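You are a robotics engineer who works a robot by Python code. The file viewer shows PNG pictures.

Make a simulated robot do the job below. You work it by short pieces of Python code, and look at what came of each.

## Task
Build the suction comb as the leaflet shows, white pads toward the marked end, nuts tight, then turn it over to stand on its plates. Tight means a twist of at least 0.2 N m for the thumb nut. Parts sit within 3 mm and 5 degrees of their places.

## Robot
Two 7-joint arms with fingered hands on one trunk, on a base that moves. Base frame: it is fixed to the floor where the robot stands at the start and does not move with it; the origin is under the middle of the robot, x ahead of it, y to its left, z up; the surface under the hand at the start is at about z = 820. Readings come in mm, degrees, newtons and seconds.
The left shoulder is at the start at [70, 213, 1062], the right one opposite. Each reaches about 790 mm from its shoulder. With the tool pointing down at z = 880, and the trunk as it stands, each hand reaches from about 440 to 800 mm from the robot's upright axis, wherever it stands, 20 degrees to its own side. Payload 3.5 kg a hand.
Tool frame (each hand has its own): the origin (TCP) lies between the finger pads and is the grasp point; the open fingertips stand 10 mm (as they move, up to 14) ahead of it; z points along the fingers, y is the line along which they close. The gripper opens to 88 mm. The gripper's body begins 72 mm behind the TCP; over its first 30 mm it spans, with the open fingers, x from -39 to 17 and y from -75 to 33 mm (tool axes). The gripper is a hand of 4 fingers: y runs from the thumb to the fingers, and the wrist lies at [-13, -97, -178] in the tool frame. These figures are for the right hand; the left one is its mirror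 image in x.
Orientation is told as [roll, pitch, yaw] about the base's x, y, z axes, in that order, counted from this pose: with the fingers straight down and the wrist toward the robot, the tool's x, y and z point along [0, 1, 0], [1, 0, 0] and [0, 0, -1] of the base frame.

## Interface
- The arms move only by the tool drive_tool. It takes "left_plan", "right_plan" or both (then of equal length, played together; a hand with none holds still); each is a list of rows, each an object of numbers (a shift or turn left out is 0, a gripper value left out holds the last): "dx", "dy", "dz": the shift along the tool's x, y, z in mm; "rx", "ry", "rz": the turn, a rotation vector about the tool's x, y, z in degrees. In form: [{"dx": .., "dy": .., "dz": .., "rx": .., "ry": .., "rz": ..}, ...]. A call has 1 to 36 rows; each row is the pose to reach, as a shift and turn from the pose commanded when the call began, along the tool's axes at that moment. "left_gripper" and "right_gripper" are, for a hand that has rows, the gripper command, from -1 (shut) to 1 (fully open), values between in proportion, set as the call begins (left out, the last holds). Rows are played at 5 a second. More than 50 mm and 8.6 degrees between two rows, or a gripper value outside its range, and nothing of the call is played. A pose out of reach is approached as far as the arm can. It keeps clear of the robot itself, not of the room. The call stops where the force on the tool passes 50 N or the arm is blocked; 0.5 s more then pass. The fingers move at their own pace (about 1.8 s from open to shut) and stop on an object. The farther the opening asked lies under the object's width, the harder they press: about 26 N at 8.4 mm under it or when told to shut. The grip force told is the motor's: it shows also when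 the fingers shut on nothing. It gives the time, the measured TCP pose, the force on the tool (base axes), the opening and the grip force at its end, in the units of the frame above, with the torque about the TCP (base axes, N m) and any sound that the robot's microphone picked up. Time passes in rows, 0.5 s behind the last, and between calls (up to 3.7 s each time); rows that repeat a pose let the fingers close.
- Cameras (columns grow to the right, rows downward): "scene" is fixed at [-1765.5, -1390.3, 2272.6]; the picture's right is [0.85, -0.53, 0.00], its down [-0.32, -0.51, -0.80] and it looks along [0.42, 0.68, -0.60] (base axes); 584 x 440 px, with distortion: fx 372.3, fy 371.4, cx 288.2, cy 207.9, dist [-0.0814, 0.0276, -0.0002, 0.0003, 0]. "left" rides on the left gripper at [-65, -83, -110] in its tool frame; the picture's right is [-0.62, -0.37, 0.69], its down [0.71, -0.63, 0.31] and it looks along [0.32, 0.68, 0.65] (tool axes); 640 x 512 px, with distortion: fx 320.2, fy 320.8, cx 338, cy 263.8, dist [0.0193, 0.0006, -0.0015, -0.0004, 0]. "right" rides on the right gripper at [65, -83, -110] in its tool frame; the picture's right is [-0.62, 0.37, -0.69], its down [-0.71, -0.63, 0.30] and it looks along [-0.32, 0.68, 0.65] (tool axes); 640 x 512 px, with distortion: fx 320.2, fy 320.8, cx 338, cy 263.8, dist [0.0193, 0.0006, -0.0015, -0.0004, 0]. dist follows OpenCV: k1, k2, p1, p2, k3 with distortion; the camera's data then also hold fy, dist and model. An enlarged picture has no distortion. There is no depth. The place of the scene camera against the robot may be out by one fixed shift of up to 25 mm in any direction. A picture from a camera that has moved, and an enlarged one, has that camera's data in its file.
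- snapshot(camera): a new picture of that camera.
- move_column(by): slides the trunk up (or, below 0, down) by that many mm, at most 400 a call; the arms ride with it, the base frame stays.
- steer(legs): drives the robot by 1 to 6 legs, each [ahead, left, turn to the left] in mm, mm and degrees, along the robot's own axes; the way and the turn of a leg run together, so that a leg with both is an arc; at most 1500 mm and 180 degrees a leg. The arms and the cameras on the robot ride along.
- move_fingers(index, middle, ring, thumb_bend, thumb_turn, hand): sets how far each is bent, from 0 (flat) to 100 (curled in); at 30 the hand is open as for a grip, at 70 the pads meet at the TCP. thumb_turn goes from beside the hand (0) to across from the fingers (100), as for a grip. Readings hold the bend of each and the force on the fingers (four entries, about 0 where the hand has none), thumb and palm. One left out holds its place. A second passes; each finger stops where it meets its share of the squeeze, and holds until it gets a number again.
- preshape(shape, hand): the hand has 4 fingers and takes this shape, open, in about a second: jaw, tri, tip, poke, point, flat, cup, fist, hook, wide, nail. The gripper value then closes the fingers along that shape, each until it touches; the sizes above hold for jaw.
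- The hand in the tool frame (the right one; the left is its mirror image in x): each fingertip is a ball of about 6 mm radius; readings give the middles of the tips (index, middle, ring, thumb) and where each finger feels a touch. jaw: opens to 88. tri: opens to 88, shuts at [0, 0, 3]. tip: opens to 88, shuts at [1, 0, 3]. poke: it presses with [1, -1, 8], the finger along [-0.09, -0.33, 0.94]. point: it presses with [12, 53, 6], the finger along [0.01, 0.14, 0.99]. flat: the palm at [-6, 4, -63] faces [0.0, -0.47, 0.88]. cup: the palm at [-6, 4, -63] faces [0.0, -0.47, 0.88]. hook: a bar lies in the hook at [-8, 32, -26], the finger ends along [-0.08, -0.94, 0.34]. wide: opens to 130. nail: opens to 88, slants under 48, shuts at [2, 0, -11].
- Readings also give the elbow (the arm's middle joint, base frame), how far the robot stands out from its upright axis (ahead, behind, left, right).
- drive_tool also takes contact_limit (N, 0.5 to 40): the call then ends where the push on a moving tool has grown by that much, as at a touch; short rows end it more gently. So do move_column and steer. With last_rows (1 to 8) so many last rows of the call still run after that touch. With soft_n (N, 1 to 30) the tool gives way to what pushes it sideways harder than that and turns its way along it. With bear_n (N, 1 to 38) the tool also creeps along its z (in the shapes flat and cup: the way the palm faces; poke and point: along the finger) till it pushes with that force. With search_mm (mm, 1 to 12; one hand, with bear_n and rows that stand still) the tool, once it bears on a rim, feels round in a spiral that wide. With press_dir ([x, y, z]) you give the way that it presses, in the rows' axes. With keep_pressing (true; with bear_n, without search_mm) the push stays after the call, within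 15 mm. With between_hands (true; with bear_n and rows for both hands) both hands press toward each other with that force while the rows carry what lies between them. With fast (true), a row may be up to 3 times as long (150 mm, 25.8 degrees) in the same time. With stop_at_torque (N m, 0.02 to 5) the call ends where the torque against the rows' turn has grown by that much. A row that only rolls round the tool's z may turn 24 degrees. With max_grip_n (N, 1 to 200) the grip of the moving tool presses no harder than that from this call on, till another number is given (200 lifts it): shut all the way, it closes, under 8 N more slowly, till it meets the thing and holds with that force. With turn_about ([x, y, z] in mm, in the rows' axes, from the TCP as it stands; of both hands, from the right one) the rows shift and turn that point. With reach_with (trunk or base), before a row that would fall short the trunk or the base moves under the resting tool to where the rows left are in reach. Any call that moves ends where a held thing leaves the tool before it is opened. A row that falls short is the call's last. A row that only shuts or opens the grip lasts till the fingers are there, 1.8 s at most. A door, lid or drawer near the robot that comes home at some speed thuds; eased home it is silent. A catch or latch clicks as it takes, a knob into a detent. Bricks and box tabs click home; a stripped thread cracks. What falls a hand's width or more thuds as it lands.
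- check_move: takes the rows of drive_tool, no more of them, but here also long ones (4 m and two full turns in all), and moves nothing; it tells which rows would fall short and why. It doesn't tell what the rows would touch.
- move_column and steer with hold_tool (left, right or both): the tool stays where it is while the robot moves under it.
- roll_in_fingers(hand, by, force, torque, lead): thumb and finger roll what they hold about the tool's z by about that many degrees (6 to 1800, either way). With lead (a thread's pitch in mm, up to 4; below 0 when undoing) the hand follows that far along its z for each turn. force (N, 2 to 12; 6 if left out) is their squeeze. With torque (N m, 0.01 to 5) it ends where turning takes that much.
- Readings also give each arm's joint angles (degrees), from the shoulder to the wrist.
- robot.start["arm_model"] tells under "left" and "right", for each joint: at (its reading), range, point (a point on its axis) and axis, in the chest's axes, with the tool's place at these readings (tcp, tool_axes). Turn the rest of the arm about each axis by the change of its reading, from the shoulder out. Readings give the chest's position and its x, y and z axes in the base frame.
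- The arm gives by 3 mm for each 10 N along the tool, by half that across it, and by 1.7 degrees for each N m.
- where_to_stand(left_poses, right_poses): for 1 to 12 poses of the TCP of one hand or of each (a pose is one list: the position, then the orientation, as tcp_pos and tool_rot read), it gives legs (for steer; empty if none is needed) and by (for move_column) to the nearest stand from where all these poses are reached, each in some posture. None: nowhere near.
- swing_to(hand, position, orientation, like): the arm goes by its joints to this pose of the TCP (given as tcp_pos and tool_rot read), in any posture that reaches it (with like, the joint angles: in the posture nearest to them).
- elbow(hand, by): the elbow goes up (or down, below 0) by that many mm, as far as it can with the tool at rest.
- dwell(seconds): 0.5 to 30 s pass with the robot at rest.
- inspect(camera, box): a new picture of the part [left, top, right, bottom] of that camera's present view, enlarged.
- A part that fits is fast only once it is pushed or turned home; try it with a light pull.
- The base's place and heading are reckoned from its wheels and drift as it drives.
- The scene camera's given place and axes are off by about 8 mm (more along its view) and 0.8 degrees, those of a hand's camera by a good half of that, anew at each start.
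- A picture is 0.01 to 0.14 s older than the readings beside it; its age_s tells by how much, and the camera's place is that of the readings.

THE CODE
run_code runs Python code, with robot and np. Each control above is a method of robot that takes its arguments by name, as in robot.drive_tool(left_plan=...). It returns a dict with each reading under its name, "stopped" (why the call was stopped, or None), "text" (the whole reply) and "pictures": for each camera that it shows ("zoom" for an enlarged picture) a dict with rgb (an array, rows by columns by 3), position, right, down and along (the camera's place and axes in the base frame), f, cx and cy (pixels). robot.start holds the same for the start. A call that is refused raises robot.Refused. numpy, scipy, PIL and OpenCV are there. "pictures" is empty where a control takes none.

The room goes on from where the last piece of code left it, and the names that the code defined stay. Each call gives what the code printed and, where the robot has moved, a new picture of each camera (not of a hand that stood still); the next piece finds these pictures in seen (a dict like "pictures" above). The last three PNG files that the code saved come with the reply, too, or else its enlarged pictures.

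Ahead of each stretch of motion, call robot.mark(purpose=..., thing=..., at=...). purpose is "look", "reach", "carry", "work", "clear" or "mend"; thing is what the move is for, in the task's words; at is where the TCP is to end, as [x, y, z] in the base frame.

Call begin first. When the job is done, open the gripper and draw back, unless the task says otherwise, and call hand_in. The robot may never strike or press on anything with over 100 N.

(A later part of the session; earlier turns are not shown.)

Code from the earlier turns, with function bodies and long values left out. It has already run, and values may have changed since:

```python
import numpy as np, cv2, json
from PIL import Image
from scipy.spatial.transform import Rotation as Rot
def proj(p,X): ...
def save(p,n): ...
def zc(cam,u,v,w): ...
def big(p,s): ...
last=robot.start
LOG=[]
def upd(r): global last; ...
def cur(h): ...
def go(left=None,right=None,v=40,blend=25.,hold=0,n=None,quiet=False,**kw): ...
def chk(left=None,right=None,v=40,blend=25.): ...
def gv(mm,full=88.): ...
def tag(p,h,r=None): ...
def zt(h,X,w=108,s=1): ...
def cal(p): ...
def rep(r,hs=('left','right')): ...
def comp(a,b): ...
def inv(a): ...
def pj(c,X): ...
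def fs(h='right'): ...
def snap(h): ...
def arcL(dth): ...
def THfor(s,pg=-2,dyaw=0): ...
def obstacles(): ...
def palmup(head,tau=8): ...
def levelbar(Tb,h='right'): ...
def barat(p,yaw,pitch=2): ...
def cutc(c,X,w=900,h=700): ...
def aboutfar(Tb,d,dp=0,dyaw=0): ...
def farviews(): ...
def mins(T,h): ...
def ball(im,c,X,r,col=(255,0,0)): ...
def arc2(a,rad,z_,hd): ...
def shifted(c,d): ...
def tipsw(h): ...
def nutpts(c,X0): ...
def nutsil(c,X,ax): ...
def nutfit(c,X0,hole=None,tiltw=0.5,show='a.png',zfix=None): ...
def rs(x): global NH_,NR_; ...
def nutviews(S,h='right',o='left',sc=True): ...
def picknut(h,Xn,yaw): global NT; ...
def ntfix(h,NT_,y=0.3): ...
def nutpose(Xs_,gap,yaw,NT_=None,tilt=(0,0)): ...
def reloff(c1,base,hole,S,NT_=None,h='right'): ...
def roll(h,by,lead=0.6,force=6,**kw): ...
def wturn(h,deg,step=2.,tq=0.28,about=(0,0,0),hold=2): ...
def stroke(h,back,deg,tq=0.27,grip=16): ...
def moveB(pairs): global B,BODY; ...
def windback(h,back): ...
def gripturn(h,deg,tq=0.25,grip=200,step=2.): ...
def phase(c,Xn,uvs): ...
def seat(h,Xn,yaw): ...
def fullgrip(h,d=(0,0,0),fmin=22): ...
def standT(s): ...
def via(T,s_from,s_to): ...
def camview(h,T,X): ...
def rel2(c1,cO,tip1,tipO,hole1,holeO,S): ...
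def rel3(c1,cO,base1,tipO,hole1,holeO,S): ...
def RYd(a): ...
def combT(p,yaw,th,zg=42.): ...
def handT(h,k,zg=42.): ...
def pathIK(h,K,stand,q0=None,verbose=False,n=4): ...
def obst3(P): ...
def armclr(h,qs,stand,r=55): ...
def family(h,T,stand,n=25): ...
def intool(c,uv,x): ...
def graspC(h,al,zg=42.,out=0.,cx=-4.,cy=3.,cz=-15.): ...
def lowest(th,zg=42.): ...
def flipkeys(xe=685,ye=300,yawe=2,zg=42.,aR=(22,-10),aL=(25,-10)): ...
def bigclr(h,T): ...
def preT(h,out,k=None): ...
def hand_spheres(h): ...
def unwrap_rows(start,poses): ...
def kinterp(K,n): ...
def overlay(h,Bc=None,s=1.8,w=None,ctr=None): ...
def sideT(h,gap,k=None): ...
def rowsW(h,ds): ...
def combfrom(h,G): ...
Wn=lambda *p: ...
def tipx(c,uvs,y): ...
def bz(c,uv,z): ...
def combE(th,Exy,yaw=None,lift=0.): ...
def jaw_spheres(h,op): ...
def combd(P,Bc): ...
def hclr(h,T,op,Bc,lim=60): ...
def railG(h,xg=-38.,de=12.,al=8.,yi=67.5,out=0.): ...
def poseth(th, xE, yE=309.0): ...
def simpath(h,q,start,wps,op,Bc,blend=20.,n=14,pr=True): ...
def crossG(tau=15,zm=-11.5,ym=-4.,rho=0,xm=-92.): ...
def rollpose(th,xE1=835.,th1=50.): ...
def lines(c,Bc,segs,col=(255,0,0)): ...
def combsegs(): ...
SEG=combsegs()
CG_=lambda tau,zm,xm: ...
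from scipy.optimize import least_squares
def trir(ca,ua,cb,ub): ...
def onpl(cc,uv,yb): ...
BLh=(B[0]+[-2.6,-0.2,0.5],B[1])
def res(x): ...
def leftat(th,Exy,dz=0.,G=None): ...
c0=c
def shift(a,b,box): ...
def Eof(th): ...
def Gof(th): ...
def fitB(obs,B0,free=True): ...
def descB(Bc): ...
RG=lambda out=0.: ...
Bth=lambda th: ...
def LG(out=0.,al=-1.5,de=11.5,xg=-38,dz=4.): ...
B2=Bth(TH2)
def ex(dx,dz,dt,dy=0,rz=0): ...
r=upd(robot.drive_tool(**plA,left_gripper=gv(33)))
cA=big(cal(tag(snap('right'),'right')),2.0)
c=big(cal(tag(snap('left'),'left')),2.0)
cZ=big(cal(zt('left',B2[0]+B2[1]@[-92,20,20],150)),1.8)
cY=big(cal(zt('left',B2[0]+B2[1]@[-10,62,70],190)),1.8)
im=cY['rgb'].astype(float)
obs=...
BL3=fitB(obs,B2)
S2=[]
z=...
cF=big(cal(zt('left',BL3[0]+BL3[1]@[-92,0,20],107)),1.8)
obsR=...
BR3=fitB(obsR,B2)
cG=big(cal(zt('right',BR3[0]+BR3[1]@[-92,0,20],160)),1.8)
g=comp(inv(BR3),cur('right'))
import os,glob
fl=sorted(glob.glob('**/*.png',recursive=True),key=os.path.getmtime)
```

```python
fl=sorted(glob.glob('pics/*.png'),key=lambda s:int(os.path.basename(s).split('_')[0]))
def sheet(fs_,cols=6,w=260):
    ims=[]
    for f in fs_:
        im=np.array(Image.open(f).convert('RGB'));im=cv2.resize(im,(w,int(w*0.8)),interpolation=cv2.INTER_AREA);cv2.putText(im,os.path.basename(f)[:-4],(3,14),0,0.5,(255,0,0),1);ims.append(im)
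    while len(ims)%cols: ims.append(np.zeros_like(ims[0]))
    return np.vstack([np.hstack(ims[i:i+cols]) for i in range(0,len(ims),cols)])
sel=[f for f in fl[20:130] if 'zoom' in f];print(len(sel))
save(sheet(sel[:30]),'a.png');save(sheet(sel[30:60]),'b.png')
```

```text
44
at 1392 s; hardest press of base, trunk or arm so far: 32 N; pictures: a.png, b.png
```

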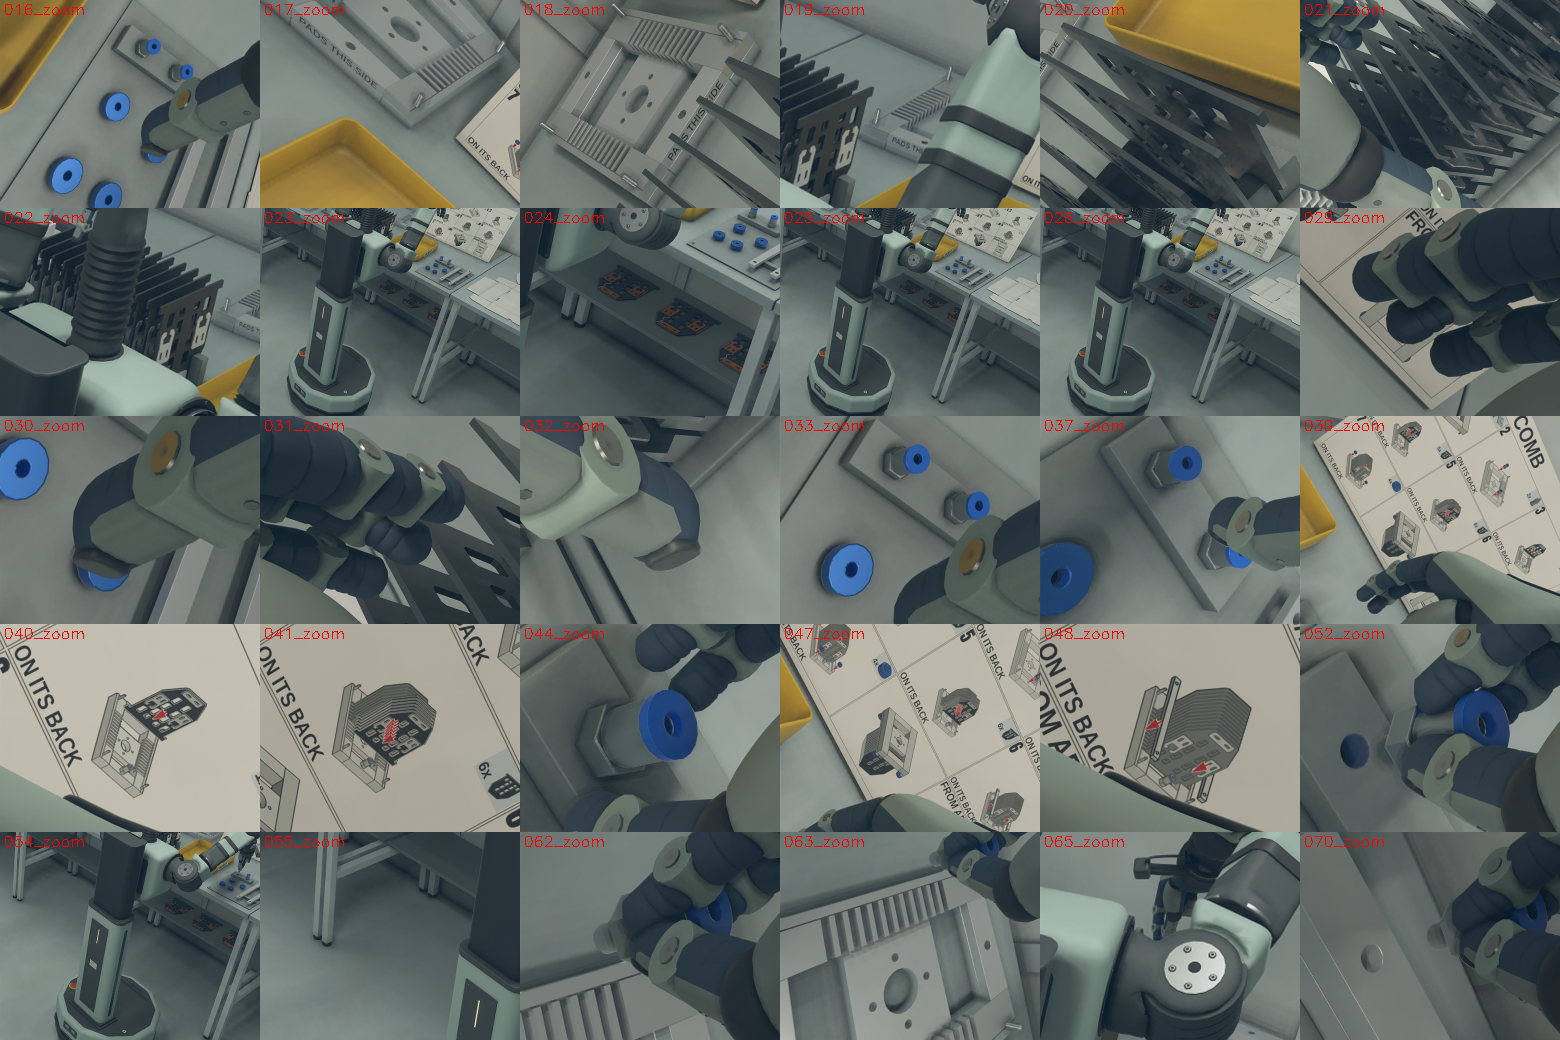

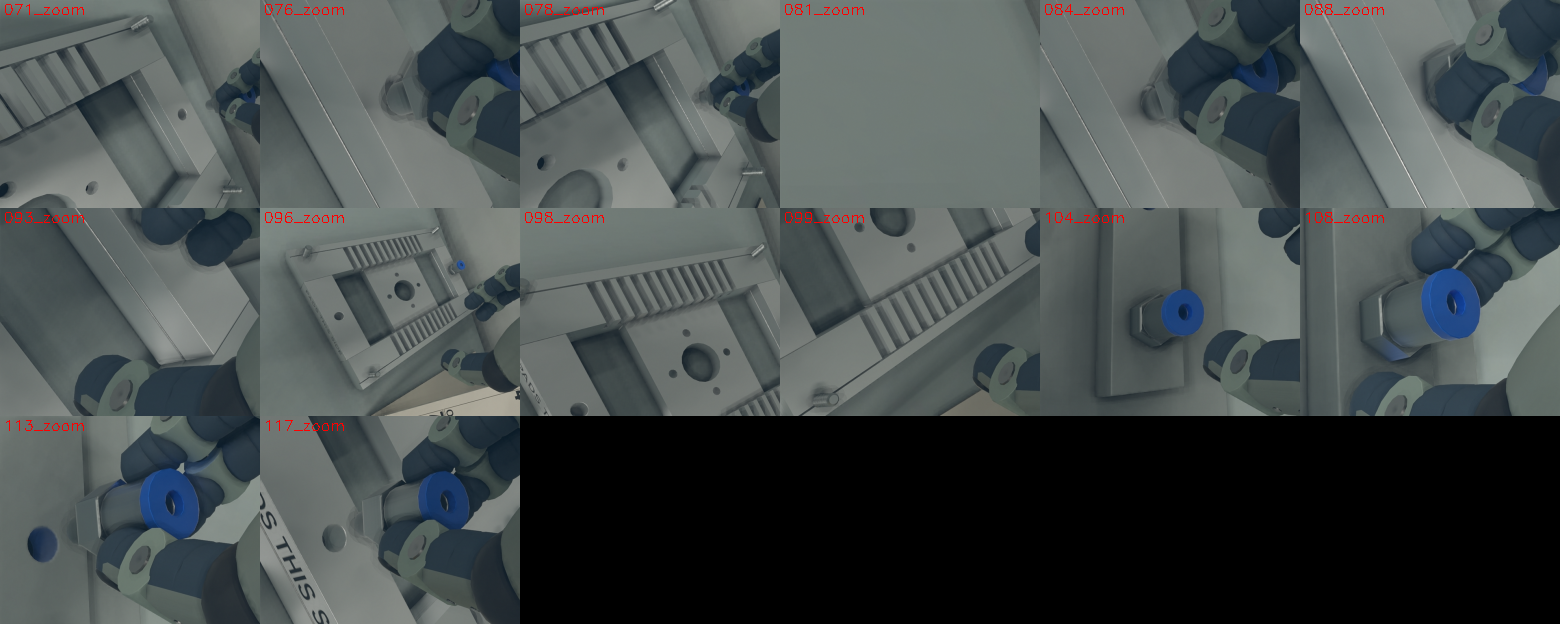

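View /workdir/runs/start0/pics/117_zoom.png

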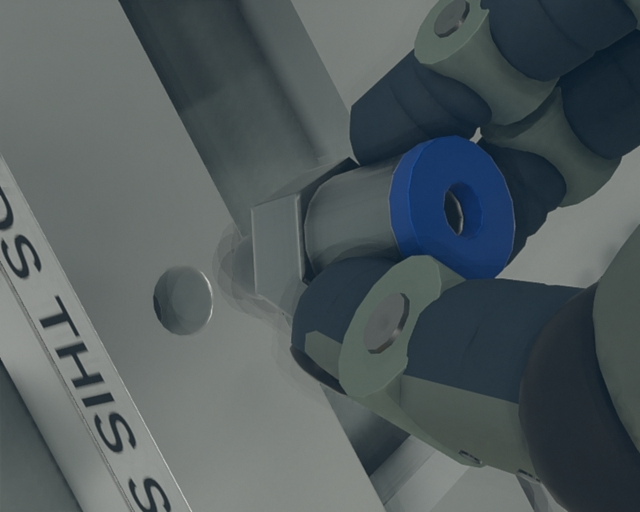

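View /workdir/runs/start0/pics/070_zoom.png

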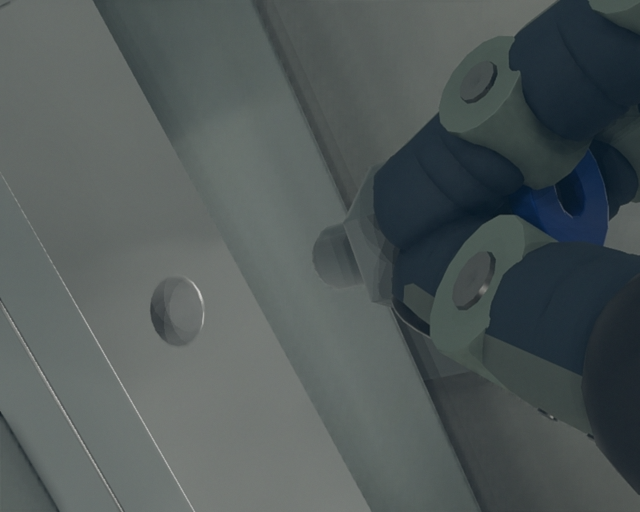

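```python
seen_=set()
for r_ in LOG:
    for h in('left','right'):
        if r_.get(h+'_shape') in('tip','poke','point') and h+'_fingertips' in r_:
            k=(h,r_[h+'_shape'],round(r_[h+'_opening']/6),r_[h+'_finger_force']>3)
            if k not in seen_:
                seen_.add(k);print(r_['time_s'],h,r_[h+'_shape'],r_[h+'_opening'],r_[h+'_finger_force'],r_[h+'_bend'],r_[h+'_fingertips'])
print(set(r_.get(h+'_shape') for r_ in LOG for h in('left','right')))
seen_=set()
for r_ in LOG:
    for h in('left','right'):
        if r_.get(h+'_shape') in('nail','tri') and h+'_fingertips' in r_:
            k=(r_[h+'_shape'],round(r_[h+'_opening']/15))
            if k not in seen_:
                seen_.add(k);print(r_['time_s'],h,r_[h+'_shape'],r_[h+'_opening'],r_[h+'_finger_force'],r_[h+'_bend'],r_[h+'_fingertips'])
for r_ in LOG:
    if r_.get('heard')=='snap': print(r_['time_s'],[(h,r_[h+'_wrist_force']) for h in('left','right')])
```

```text
61.7 left tip 82.3 0.0 [31.0, 91.0, 92.0, 33.0, 98.0] [[0.3, 48.6, 2.0], [6.9, -3.0, -36.6], [20.5, -7.0, -43.0], [0.4, -48.8, 2.4]]
62.4 left tip 55.4 0.0 [47.0, 93.0, 95.0, 42.0, 99.0] [[-0.7, 31.1, 2.2], [7.6, -3.5, -40.4], [21.0, -5.9, -46.0], [-0.2, -36.7, 1.9]]
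64.8 left tip 10.5 0.0 [65.0, 92.0, 95.0, 65.0, 100.0] [[-0.7, 10.1, 3.1], [8.1, -3.5, -38.7], [21.0, -5.9, -46.0], [0.0, -12.2, 2.3]]
66.3 left tip 0.0 26.2 [70.0, 97.0, 99.0, 69.0, 100.0] [[-2.7, 3.2, 3.0], [7.5, -3.1, -45.1], [20.6, -6.1, -50.9], [0.1, -5.5, 1.7]]
93.5 left tip 23.3 0.1 [59.0, 93.0, 95.0, 58.0, 100.0] [[-0.1, 16.6, 4.1], [7.1, -3.3, -39.7], [21.5, -6.8, -47.6], [0.3, -17.6, 2.7]]
546.8 left tip 78.1 0.0 [32.0, 91.0, 95.0, 36.0, 98.0] [[-1.0, 45.9, 2.8], [7.2, -2.3, -37.2], [21.3, -5.9, -47.3], [0.5, -49.0, 1.7]]
552.9 left tip 19.3 0.1 [60.0, 93.0, 95.0, 60.0, 100.0] [[0.3, 16.4, 3.8], [7.0, -2.8, -39.5], [21.3, -5.9, -47.3], [0.5, -16.4, 1.8]]
558.6 left tip 8.9 1.5 [68.0, 98.0, 99.0, 66.0, 100.0] [[-1.3, 7.7, 3.9], [6.1, -3.0, -46.0], [20.8, -5.1, -52.4], [0.1, -9.5, 2.0]]
619.9 right tip 78.9 0.0 [31.0, 91.0, 95.0, 33.0, 97.0] [[1.1, 48.8, 1.9], [-7.1, -2.5, -36.9], [-21.3, -6.3, -46.4], [0.5, -48.7, 1.2]]
623.9 right tip 41.7 0.0 [51.0, 93.0, 95.0, 51.0, 100.0] [[0.4, 26.9, 3.5], [-6.8, -2.3, -39.8], [-21.3, -6.3, -46.4], [-0.5, -28.6, 2.5]]
625.4 right tip 35.0 0.0 [54.0, 93.0, 95.0, 54.0, 100.0] [[-0.1, 23.8, 2.8], [-6.8, -2.3, -39.8], [-21.1, -6.3, -45.9], [-0.6, -22.8, 1.7]]
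626.9 right tip 25.5 5.2 [61.0, 95.0, 97.0, 58.0, 100.0] [[0.5, 15.8, 3.1], [-6.7, -2.7, -43.3], [-20.9, -6.3, -49.2], [0.1, -16.8, 1.8]]
659.8 right tip 28.9 0.2 [57.0, 94.0, 96.0, 60.0, 100.0] [[5.6, 20.1, 2.9], [-7.5, -3.5, -42.3], [-21.1, -5.8, -48.3], [-5.7, -18.2, 2.5]]
769.3 right tip 18.8 4.6 [60.0, 97.0, 99.0, 61.0, 100.0] [[0.2, 16.1, 2.7], [-7.3, -3.3, -44.8], [-20.7, -6.0, -51.3], [0.3, -16.3, 3.3]]
839.0 right tip 25.1 0.0 [56.0, 94.0, 97.0, 59.0, 100.0] [[0.3, 19.9, 4.1], [-6.3, -3.3, -40.5], [-21.4, -4.2, -49.6], [0.2, -20.8, 2.9]]
871.0 right tip 4.0 14.3 [72.0, 93.0, 95.0, 66.0, 100.0] [[2.0, -0.7, 1.3], [-8.0, -3.3, -39.0], [-20.8, -5.6, -47.5], [1.5, -8.0, 0.9]]
878.0 right tip 14.4 15.8 [67.0, 100.0, 100.0, 60.0, 100.0] [[0.4, 8.7, 2.8], [-6.6, -1.4, -49.0], [-20.8, -2.5, -54.6], [-2.2, -18.0, 1.8]]
881.1 right tip 45.9 0.0 [49.0, 93.0, 95.0, 50.0, 100.0] [[0.0, 28.9, 2.6], [-7.3, -2.5, -39.7], [-21.6, -5.6, -46.2], [0.8, -30.8, 1.8]]
956.9 left tip 30.6 0.1 [55.0, 93.0, 95.0, 56.0, 100.0] [[0.9, 22.2, 4.1], [6.4, -2.8, -40.0], [21.1, -5.8, -46.4], [0.3, -23.8, 2.2]]
964.9 left tip 19.4 4.9 [60.0, 99.0, 100.0, 61.0, 100.0] [[0.5, 15.4, 3.5], [6.5, -3.1, -48.2], [21.0, -6.4, -51.8], [0.3, -15.7, 1.8]]
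1073.8 left tip 35.0 0.0 [55.0, 93.0, 95.0, 55.0, 100.0] [[-0.4, 22.4, 3.1], [7.3, -2.8, -39.8], [21.8, -6.0, -46.1], [-0.3, -24.0, 2.4]]
1075.3 left tip 21.0 4.5 [59.0, 97.0, 98.0, 60.0, 100.0] [[0.3, 17.5, 3.5], [7.4, -2.4, -44.3], [21.4, -5.9, -51.1], [-1.4, -16.5, 2.7]]
{'tri', 'fingers', 'wide', 'jaw', 'tip'}
0.9 right tri 86.4 0.0 [31.0, 30.0, 93.0, 30.0, 97.0] [[6.3, 49.3, 1.0], [-7.1, 49.9, 2.4], [-20.8, -6.3, -44.2], [-0.6, -50.1, 1.4]]
3.6 right tri 48.9 0.0 [48.0, 48.0, 95.0, 48.0, 100.0] [[7.6, 30.4, 2.5], [-7.5, 31.3, 3.7], [-20.1, -5.6, -46.9], [-0.2, -31.7, 1.4]]
5.0 right tri 32.0 0.1 [54.0, 55.0, 95.0, 55.0, 100.0] [[6.6, 22.9, 4.2], [-8.3, 21.6, 2.5], [-20.1, -5.6, -46.9], [0.3, -23.0, 3.1]]
6.5 right tri 7.0 14.3 [68.0, 66.0, 97.0, 66.0, 100.0] [[8.2, 7.7, 3.1], [-7.3, 9.7, 3.3], [-20.9, -6.4, -49.2], [-1.0, -9.5, 2.2]]
32.9 right tri 9.3 10.2 [65.0, 69.0, 97.0, 66.0, 100.0] [[8.1, 10.5, 2.7], [-8.2, 8.2, 2.4], [-21.6, -6.5, -48.8], [-0.9, -8.7, 1.5]]
119.5 left tri 79.7 0.0 [31.0, 35.0, 95.0, 34.0, 98.0] [[-5.9, 48.0, 3.0], [7.8, 44.4, 3.5], [21.5, -6.8, -47.6], [-0.2, -49.7, 1.5]]
20.2 [('left', [0.0, 0.0, 0.4]), ('right', [-5.0, -6.4, 3.9])]
42.6 [('left', [0.4, -0.2, 0.1]), ('right', [-2.1, -0.9, 12.7])]
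118.6 [('left', [-0.2, 0.3, 0.0]), ('right', [-0.8, 0.3, 0.6])]
150.7 [('left', [-0.3, -0.1, 0.5]), ('right', [-2.2, 1.0, 2.0])]
184.1 [('left', [-0.5, 0.5, -0.9]), ('right', [-1.7, 0.9, 4.6])]
224.9 [('left', [0.3, 0.1, -0.9]), ('right', [-2.1, -0.1, 1.7])]
263.2 [('left', [-0.3, 0.7, 0.0]), ('right', [-2.3, 0.4, 2.5])]
301.5 [('left', [0.3, -0.5, -0.4]), ('right', [-2.9, -0.1, 3.8])]
328.0 [('left', [0.1, 0.4, -0.3]), ('right', [-3.3, -0.7, 2.6])]
354.1 [('left', [-0.1, -0.1, 0.2]), ('right', [-3.0, -0.3, 3.9])]
378.7 [('left', [-0.6, -0.2, 0.2]), ('right', [-1.9, -0.8, 3.9])]
406.4 [('left', [-0.5, 0.3, 0.1]), ('right', [-3.2, 0.3, 4.2])]
430.5 [('left', [-0.7, -0.4, -0.3]), ('right', [1.5, 0.4, 0.9])]
456.9 [('left', [0.8, 0.2, 0.2]), ('right', [-2.6, -1.0, 4.9])]
at 1392 s; hardest press of base, trunk or arm so far: 32 N; pictures: none, as the robot has not moved
```

```python
def QG(x,y,z,rho=0.):
    # tool z along body +x (rho: swung toward the left side), tool y along body +z
    r_=np.radians(rho);zz=np.array([np.cos(r_),-np.sin(r_),0]);yy=np.array([0,0,1.]);return (np.array([x,y,z],float),np.c_[np.cross(yy,zz),yy,zz])
print(comp(inv(BL3),cur('left'))[0])
WQ=[comp(BL3,QG(-120,112,4,55)),comp(BL3,QG(-148,45,5,28)),comp(BL3,QG(-132,2,5,10))]
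qL=np.array(last['left_joint angles'])
q=simpath('left',qL,cur('left'),WQ,lambda s:max(70,88-60*s),BL3,n=6,blend=25)
Tq=comp(BL3,QG(-88,0,3,10));print(simpath('left',q,WQ[-1],[Tq],70,BL3,n=2))
def two2(TLh,TRh):
    SL,rL=jaw_spheres('left',70);SR,rR=jaw_spheres('right',30);A=TLh[0]+SL@TLh[1].T;C=TRh[0]+SR@TRh[1].T
    d=np.linalg.norm(A[:,None]-C[None],axis=2)-rL[:,None]-rR[None];return round(d.min(),1),np.unravel_index(d.argmin(),d.shape)
print(two2(Tq,cur('right')),two2(WQ[-1],cur('right')))
chk(left=WQ,v=30)
```

```text
[-61.54 123.83   1.35]
   [ 809.  430. 1014.] [-67. -16.  -0.] [ 81  69  63  86 -27 -27 -31] 49 0.0 {}
   [ 803.  423. 1041.] [-56. -16.  -0.] [ 97  75  59  99  -8 -16 -41] 45 0.0 {}
   [ 799.  398. 1054.] [-44. -16.  -0.] [105  75  60 109   7  -1 -45] 35 0.0 {}
   [ 796.  369. 1066.] [-33. -16.  -0.] [110  70  63 116  21  14 -42] 28 0.0 {}
   [ 796.  341. 1065.] [-21. -16.  -0.] [113  60  66 119  35  27 -34] 25 0.0 {}
   [ 799.  314. 1056.] [-10. -16.  -0.] [116  44  64 117  49  34 -20] 26 0.0 {}
left len 367 {'rail': (22.1, 15, 0.47), 'nut': (26.6, 10, 0.57), 'bar': (36.9, 10, 0.56), 'cross': (22.5, 15, 1.0), 'fit': (30.2, 5, 1.0)}
   [ 804.  313. 1035.] [-10. -16.  -0.] [114  43  61 116  45  36 -22] 27 0.0 {}
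   [ 809.  312. 1013.] [-10. -16.  -0.] [111  43  60 114  40  38 -25] 29 0.0 {}
left len 46 {'rail': (32.9, 17, 0.98), 'cross': (5.6, 16, 0.91), 'fit': (12.6, 0, 0.98), 'nut': (36.5, 10, 0.78), 'stack': (22.7, 5, 0.98)}
[111.02  42.66  59.7  114.05  40.31  38.42 -24.93]
(np.float64(63.9), (np.int64(0), np.int64(0))) (np.float64(95.6), (np.int64(0), np.int64(0)))
rows 15
every row is in reach
left fingertips at the last pose, as now bent (base frame): [[821.0, 309.0, 1061.0], [822.0, 322.0, 1058.0], [823.0, 337.0, 1060.0], [778.0, 314.0, 1049.0]]
at 1394 s; hardest press of base, trunk or arm so far: 32 N; pictures: scene
```

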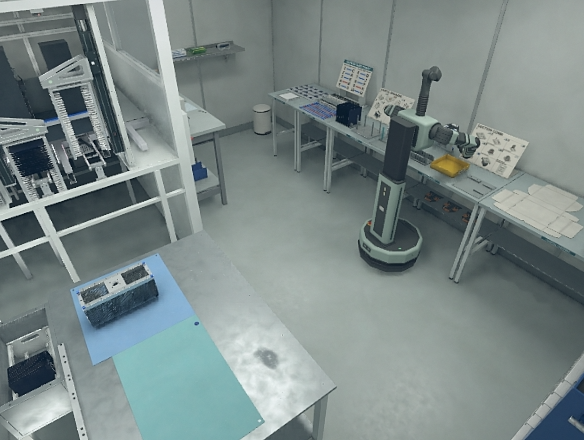

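```python
cF2=big(cal(zt('left',BL3[0]+BL3[1]@[-92,0,20],107)),1.8);print('drift px',shift(cF,cF2,(390,230,660,370)),shift(cF,cF2,(500,500,800,760)))
WQ[-1]=comp(BL3,QG(-134,2,14,10));WQ[1]=comp(BL3,QG(-148,45,12,28))
robot.mark(purpose='mend',thing='near fitting of the suction comb',at=[float(x) for x in comp(BL3,QG(-94,0,0,10))[0].round()])
r=upd(robot.preshape(shape='tip',hand='left'))
if 'heard' in r: print(r['heard'])
r=go(left=WQ,v=30,left_gripper=gv(72));rep(r,['right']);fs('left')
cH=big(cal(zt('left',BL3[0]+BL3[1]@[-92,0,15],120)),1.8);save(cH,'a.png')
cI=big(cal(tag(snap('left'),'left')),2.0);save(lines(cI,BL3,SEG+S2),'b.png')
```

```text
drift px [-0.42 -0.68] [-2.04 -1.22]
t 1402.4 stopped: None 
  left [807.2, 313.9, 1061.5] [-10.3, -16.1, -0.3] F [0.0, -0.5, 0.1] T [0.0, 0.02, 0.0] op 76.1 gf 0.1 q [112, 46, 72, 116, 54, 35, -22]
  >> ['hardest press of base, trunk or arm so far: 32 N']
t 1402.4 stopped: None 
  right [821.2, 239.7, 966.7] [80.8, -15.8, 2.3] F [2.0, -3.5, 4.7] T [0.06, -0.1, -0.02] op 10.7 gf 25.6 q [74, 15, 47, 63, -52, -1, -13]
  >> ['hardest press of base, trunk or arm so far: 32 N']
  t 1402.4 [38.0, 92.0, 95.0, 37.0, 99.0] [[-0.6, 37.5, 4.7], [7.4, -2.5, -38.9], [21.0, -5.8, -46.7], [-0.7, -42.9, 2.7]] 76.1 0.1 [0.0, 0.0, 0.0, 0.0, 0.0, 0.1]
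at 1405 s; hardest press of base, trunk or arm so far: 32 N; pictures: scene, left, a.png, b.png
```

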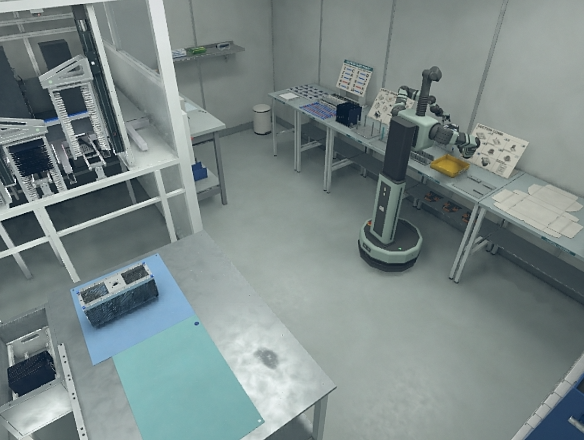

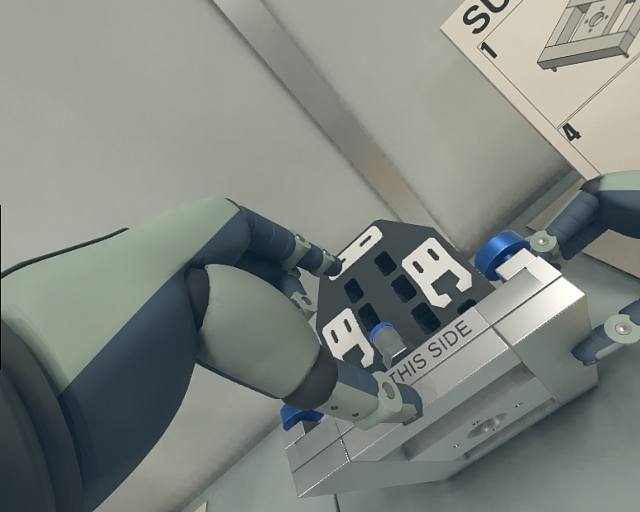

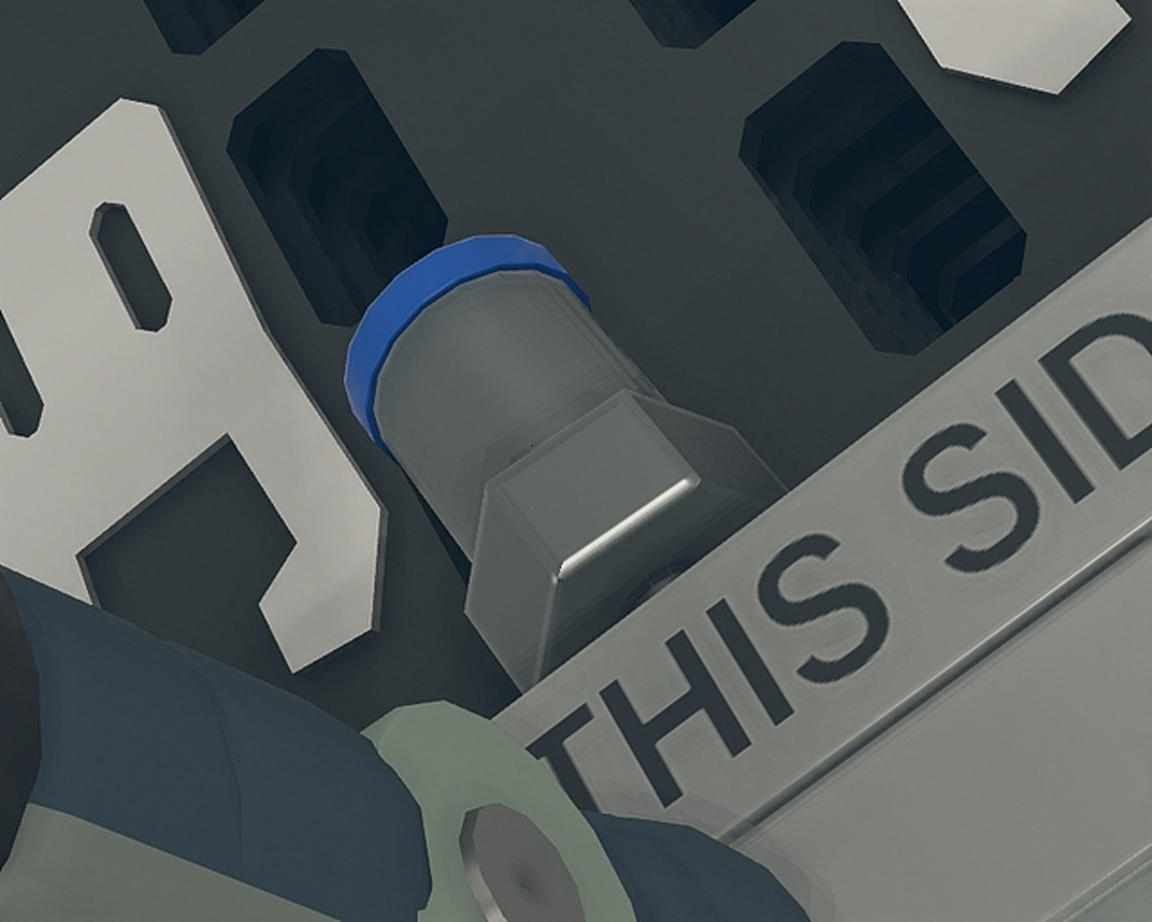

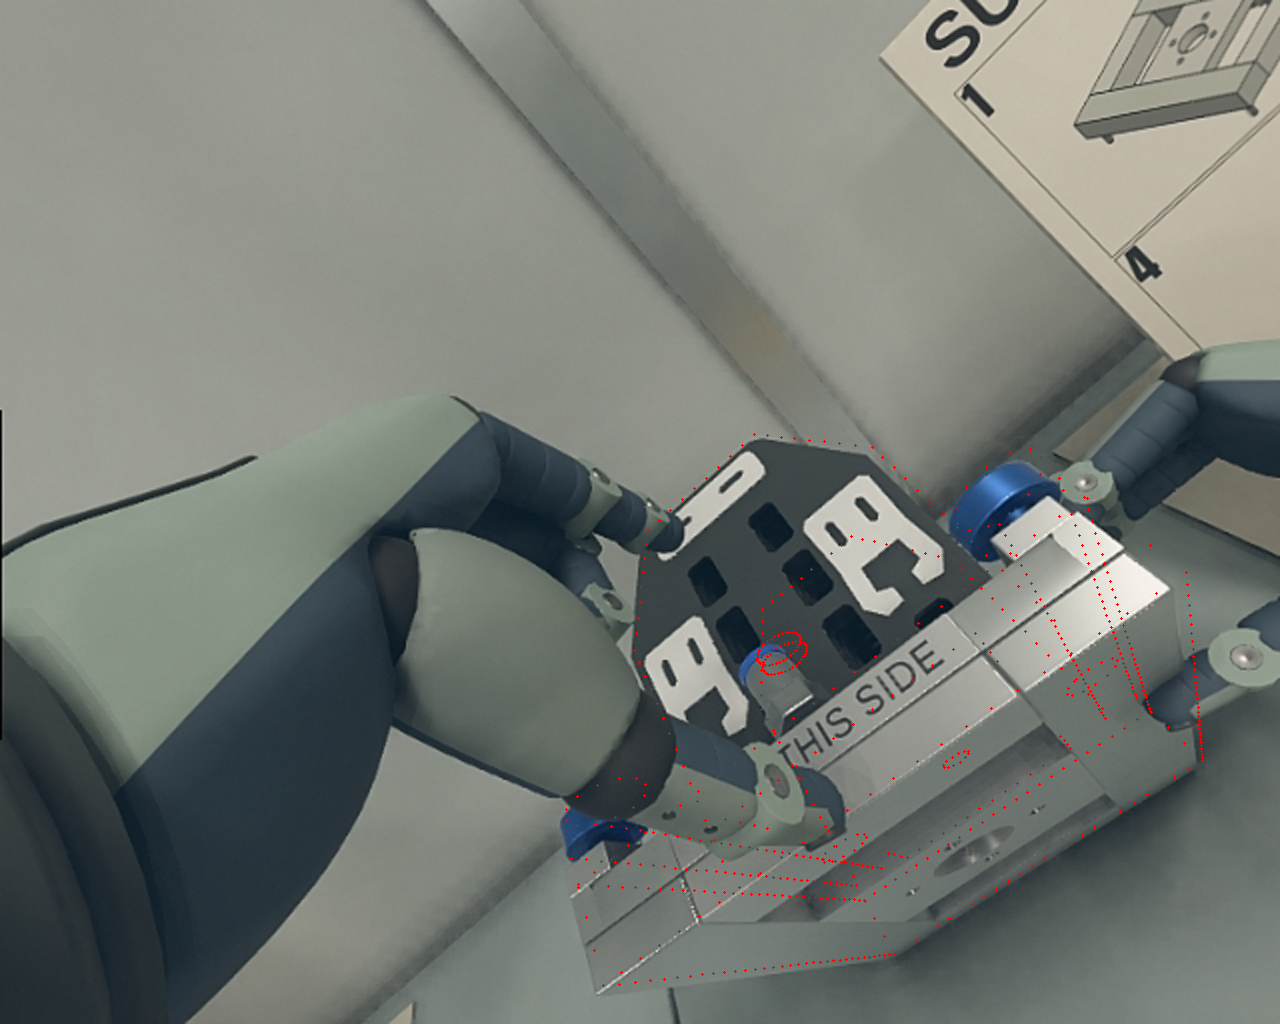

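```python
obs=[(cI,(-104.3,-80,-24.4),(1169,589)),(cI,(-104.3,80,-24.4),(597,993)),(cI,(-104.3,43.5,-24.4),(699,921)),(cI,(-104.3,-43.5,-24.4),(1018,692)),(cI,(-104.3,-43.5,0),(946,614)),(cI,(-104.3,-80,7.3),(1053,497)),(cI,(-104.3,-64,7.3),(996,539)),(cI,(0,0,-24.4),(974,849)),(cI,(104.3,80,-24.4),(893,960)),(cI,(104.3,-80,-24.4),(1198,768)),(cI,(-54.3,-32.5,137),(755,438))]
BL4=fitB(obs,BL3)
# seated picture c0
obs0=[(c0,(-104.3,-43.5,0),(763,270)),(c0,(-79.6,-43.5,0),(691,184)),(c0,(-104.3,-43.5,-24.4),(875,369)),(c0,(-104.3,43.5,-24.4),(402,783)),(c0,(-91.9,0,25),(338,359)),(c0,(-91.9,71.9,21),(32,708)),(c0,(-54.3,-43.5,0),(643,119))]
B00=fitB(obs0,BLh)
hx=[((531,430),0,0),((500,496),1,0),((446,516),2,0),((487,403),0,1),((452,468),1,1),((398,478),2,1)]
def hexp(a,hh,ph,k,t): return np.array([a*np.cos(np.radians(ph-60*k)),a*np.sin(np.radians(ph-60*k)),hh*t])
def res0(x): return np.concatenate([np.array(proj(c0,B00[0]+B00[1]@(hexp(x[0],x[1],x[2],k,t)+[-91.9+x[3],x[4],0])))-uv for uv,k,t in hx])
s=least_squares(res0,[9,6,230,0,0]);print(s.x.round(2),res0(s.x).round(1));HA,HH=s.x[:2]
```

```text
res mrad [11.1  0.3  0.2 -0.2 10.9 -8.2 -3.  11.2 -8.9 -0.1 -2.7 -7.1 -5.8 -2.3
 -1.4  3.3 -4.2 -0.3  1.4  1.1 -2.6  4.5]
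centre [829.5 314.9 925.6] theta 74.3 yaw -0.7 roll 0.1 edge [[833.2, 235.0, 818.5], [835.2, 395.0, 818.7]]
res mrad [-2.8 -1.3 -0.2 -0.3  2.5  8.9  7.8 -1.8 -0.  -6.1 -2.6  0.6 -4.6 -0.1]
centre [819.4 309.9 845. ] theta 0.3 yaw -1.8 roll 0.2 edge [[921.0, 226.7, 819.8], [926.1, 386.7, 820.4]]
[  9.38   8.19 240.07  -0.44  -0.2 ] [ 2.3  2.5 -4.1  0.4  1.6 -2.8  0.7 -3.  -3.4 -2.8  3.   5.8]
at 1405 s; hardest press of base, trunk or arm so far: 32 N; pictures: none, as the robot has not moved
```

```python
def circ(r_,z): a=np.radians(np.arange(0,360,2.));return np.c_[r_*np.cos(a),r_*np.sin(a),np.full(len(a),z)]
def FT(x): return (np.array([-91.9,0,0])+x[:3],Rot.from_rotvec(np.radians([x[3],x[4],0])).as_matrix())
hxH=[((699,482),0,0),((558,578),1,0),((626,390),0,1),((486,484),1,1),((735,428),-1,1),((466,610),2,1)]
rimH=[((345,383),25),((352,340),25),((380,297),25),((425,260),25),((470,238),25),((514,235),25),((385,370),21.3),((420,320),21.3),((470,283),21.3),((510,268),21.3),((560,277),21.3)]
rimF=[((405,298),25),((440,272),25),((478,252),25),((465,315),21.3),((500,290),21.3),((535,283),21.3)]
def resF(x,wF=1.):
    F=FT(x);o=[]
    T=comp(BL4,F)
    for uv,k,t in hxH: o+=list(np.array(proj(cH,T[0]+T[1]@hexp(HA,HH,x[5],k,t)))-uv)
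    for cc,Bc,rim,w_ in((cH,BL4,rimH,1),(cF2,BL3,rimF,wF)):
        T=comp(Bc,F)
        for uv,z in rim:
            U=pj(cc,T[0]+circ(7,z)@T[1].T)[0];o.append(w_*np.linalg.norm(U-uv,axis=1).min())
    return np.array(o)
for wF in(1,0.05):
    s=least_squares(resF,[2,0,5,0,15,220],args=(wF,),diff_step=1e-2,x_scale=[1,1,1,3,3,3]);F_=FT(s.x);print(s.x.round(1),resF(s.x).round(0));print('cap',(F_[0]+F_[1]@[0,0,25]).round(1),'stem tip',(F_[0]+F_[1]@[0,0,-9]).round(1),'axis',F_[1][:,2].round(2))
    if wF==1: FF=F_;xF=s.x.copy()
Sf=[(FF[0]+FF[1]@p,)*2 for z in(25,21.3) for p in circ(7,z)[::5]]+[(FF[0]+FF[1]@hexp(HA,HH,xF[5],k,t),FF[0]+FF[1]@hexp(HA,HH,xF[5],k+1,t)) for k in range(6) for t in(0,1)]+[(np.array([-91.9,0,0])+p,)*2 for p in circ(4.2,0)[::8]]
save(lines(cH,BL4,SEG+Sf),'a.png');save(lines(cF2,BL3,Sf),'b.png')
```

```text
[  1.8   1.7   4.2  -8.6   7.4 228.2] [  3.   4.   3.   5.  -4.  -2.  -0.  -3. -10.  -7.  -5.  -8.  10.   3.
   1.   3.   2.   5.   2.   1.   3.   7.   7.   1.   4.   1.   4.   3.
   1.]
cap [-86.9   5.5  28.7] stem tip [-91.3   0.4  -4.6] axis [0.13 0.15 0.98]
[ -2.    0.6   2.3  -8.9   8.7 228.1] [ 6.  2.  2.  5. -3. -4. -2. -3. -4. -6. -6. -3.  9.  3.  2.  4.  1.  4.
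  1.  1.  2.  6.  5. 40. 29. 16. 43. 33. 14.]
cap [-90.1   4.5  26.7] stem tip [-95.2  -0.8  -6.5] axis [0.15 0.15 0.98]
at 1405 s; hardest press of base, trunk or arm so far: 32 N; pictures: a.png, b.png
```

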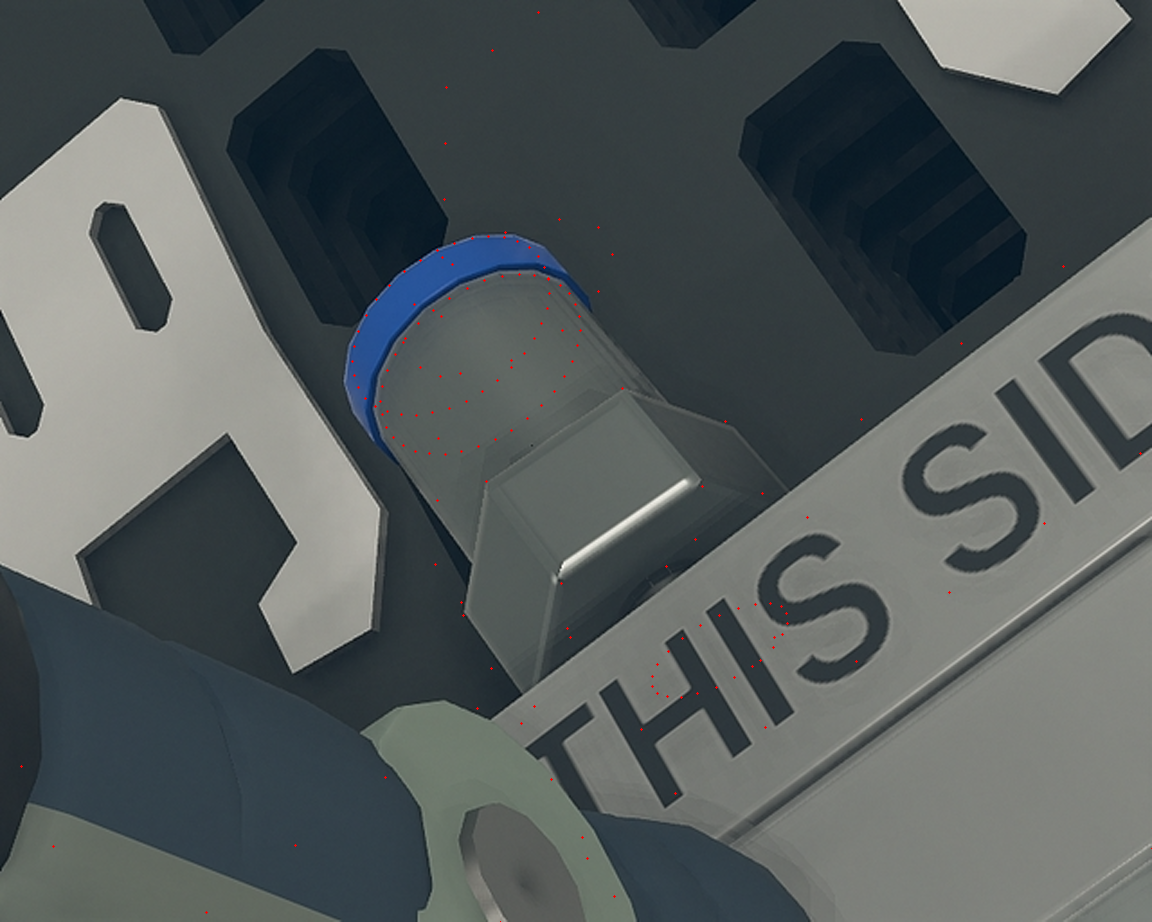

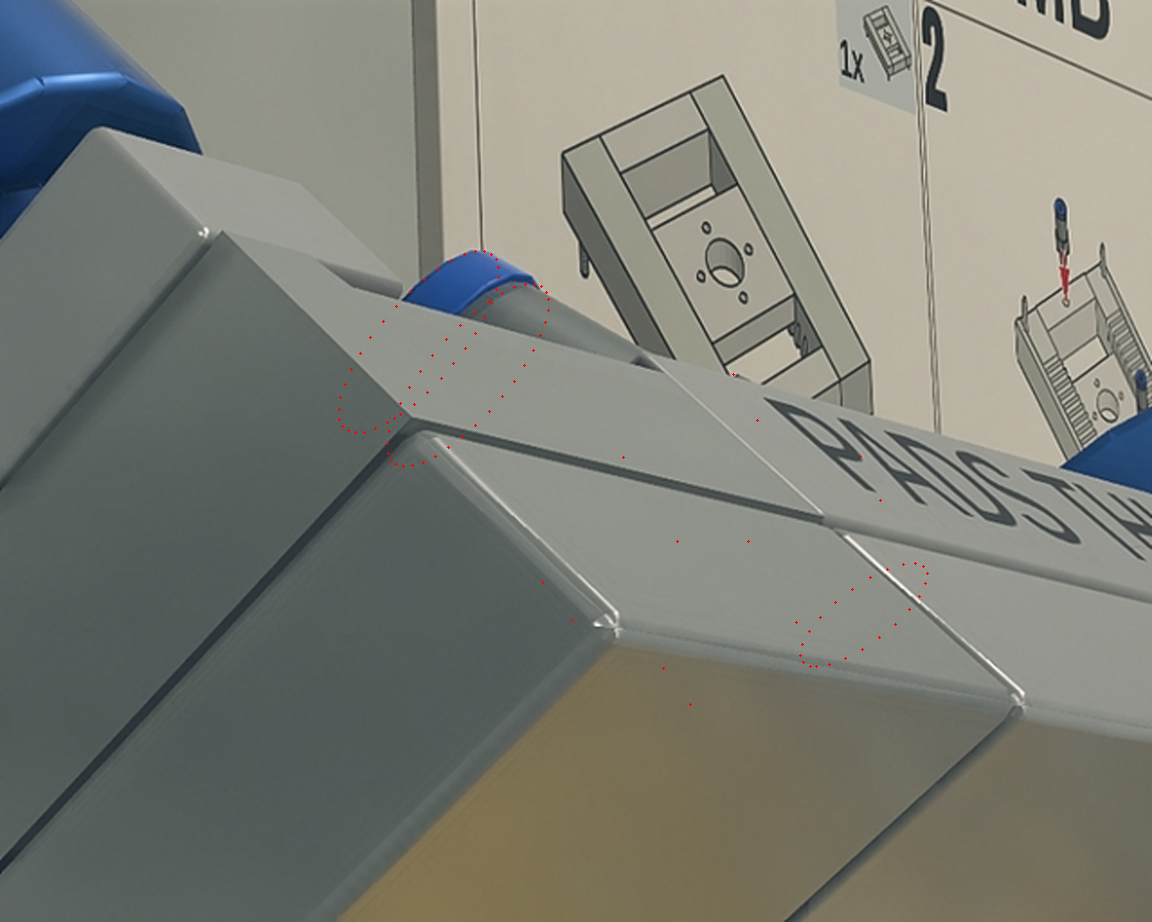

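```python
Rq=comp(BL4,QG(0,0,0,10))[1]
def atidx(p,tip=(-0.3,37.,3.8),Bc=None):
    Bc=Bc or BL4;return (Bc[0]+Bc[1]@np.array(p,float)-Rq@np.array(tip),Rq)
print(BL4[1].T@(cur('left')[0]+cur('left')[1]@np.array(last['left_fingertips'][0])-BL4[0]))
W_=[atidx((-112,4,42)),atidx((-88,4.5,39.5))]
r=go(left=W_,v=6,blend=8,left_gripper=gv(64),contact_limit=2.5);fs('left')
def tipsB(h,Bc): g=comp(inv(Bc),cur(h));return [(g[0]+g[1]@np.array(t)).round(1).tolist() for t in last[h+'_fingertips']]
print(tipsB('left',BL4))
cH2=big(cal(zt('left',BL4[0]+BL4[1]@[-92,0,12],220)),1.8);save(lines(cH2,BL4,SEG+Sf),'a.png')
```

```text
[-132.63   -2.32   52.79]
t 1409.6 stopped: stopped in row 9 (left hand): the force on the tool changed by as much as was asked; the commanded pose now lies on the row's line, as far along as the tool got HEARD snap
  left [802.5, 320.2, 1031.7] [-10.0, -16.0, -0.4] F [-3.8, -0.8, 3.2] T [-0.02, -0.16, -0.07] op 19.8 gf 21.8 q [109, 47, 69, 118, 49, 39, -25]
  >> ['hardest press of base, trunk or arm so far: 32 N']
  t 1409.6 [69.0, 98.0, 99.0, 62.0, 100.0] [[-1.8, 10.7, 0.7], [7.5, -4.7, -45.1], [20.2, -4.8, -50.5], [1.7, -17.0, 2.5]] 19.8 21.8 [36.5, 0.0, 0.0, 0.1, 20.4, 0.0]
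[[-109.2, 3.2, 13.3], [-152.6, 20.2, -2.4], [-155.7, 33.7, -2.6], [-106.6, 6.2, -14.4]]
at 1411 s; hardest press of base, trunk or arm so far: 32 N; pictures: scene, left, a.png
```

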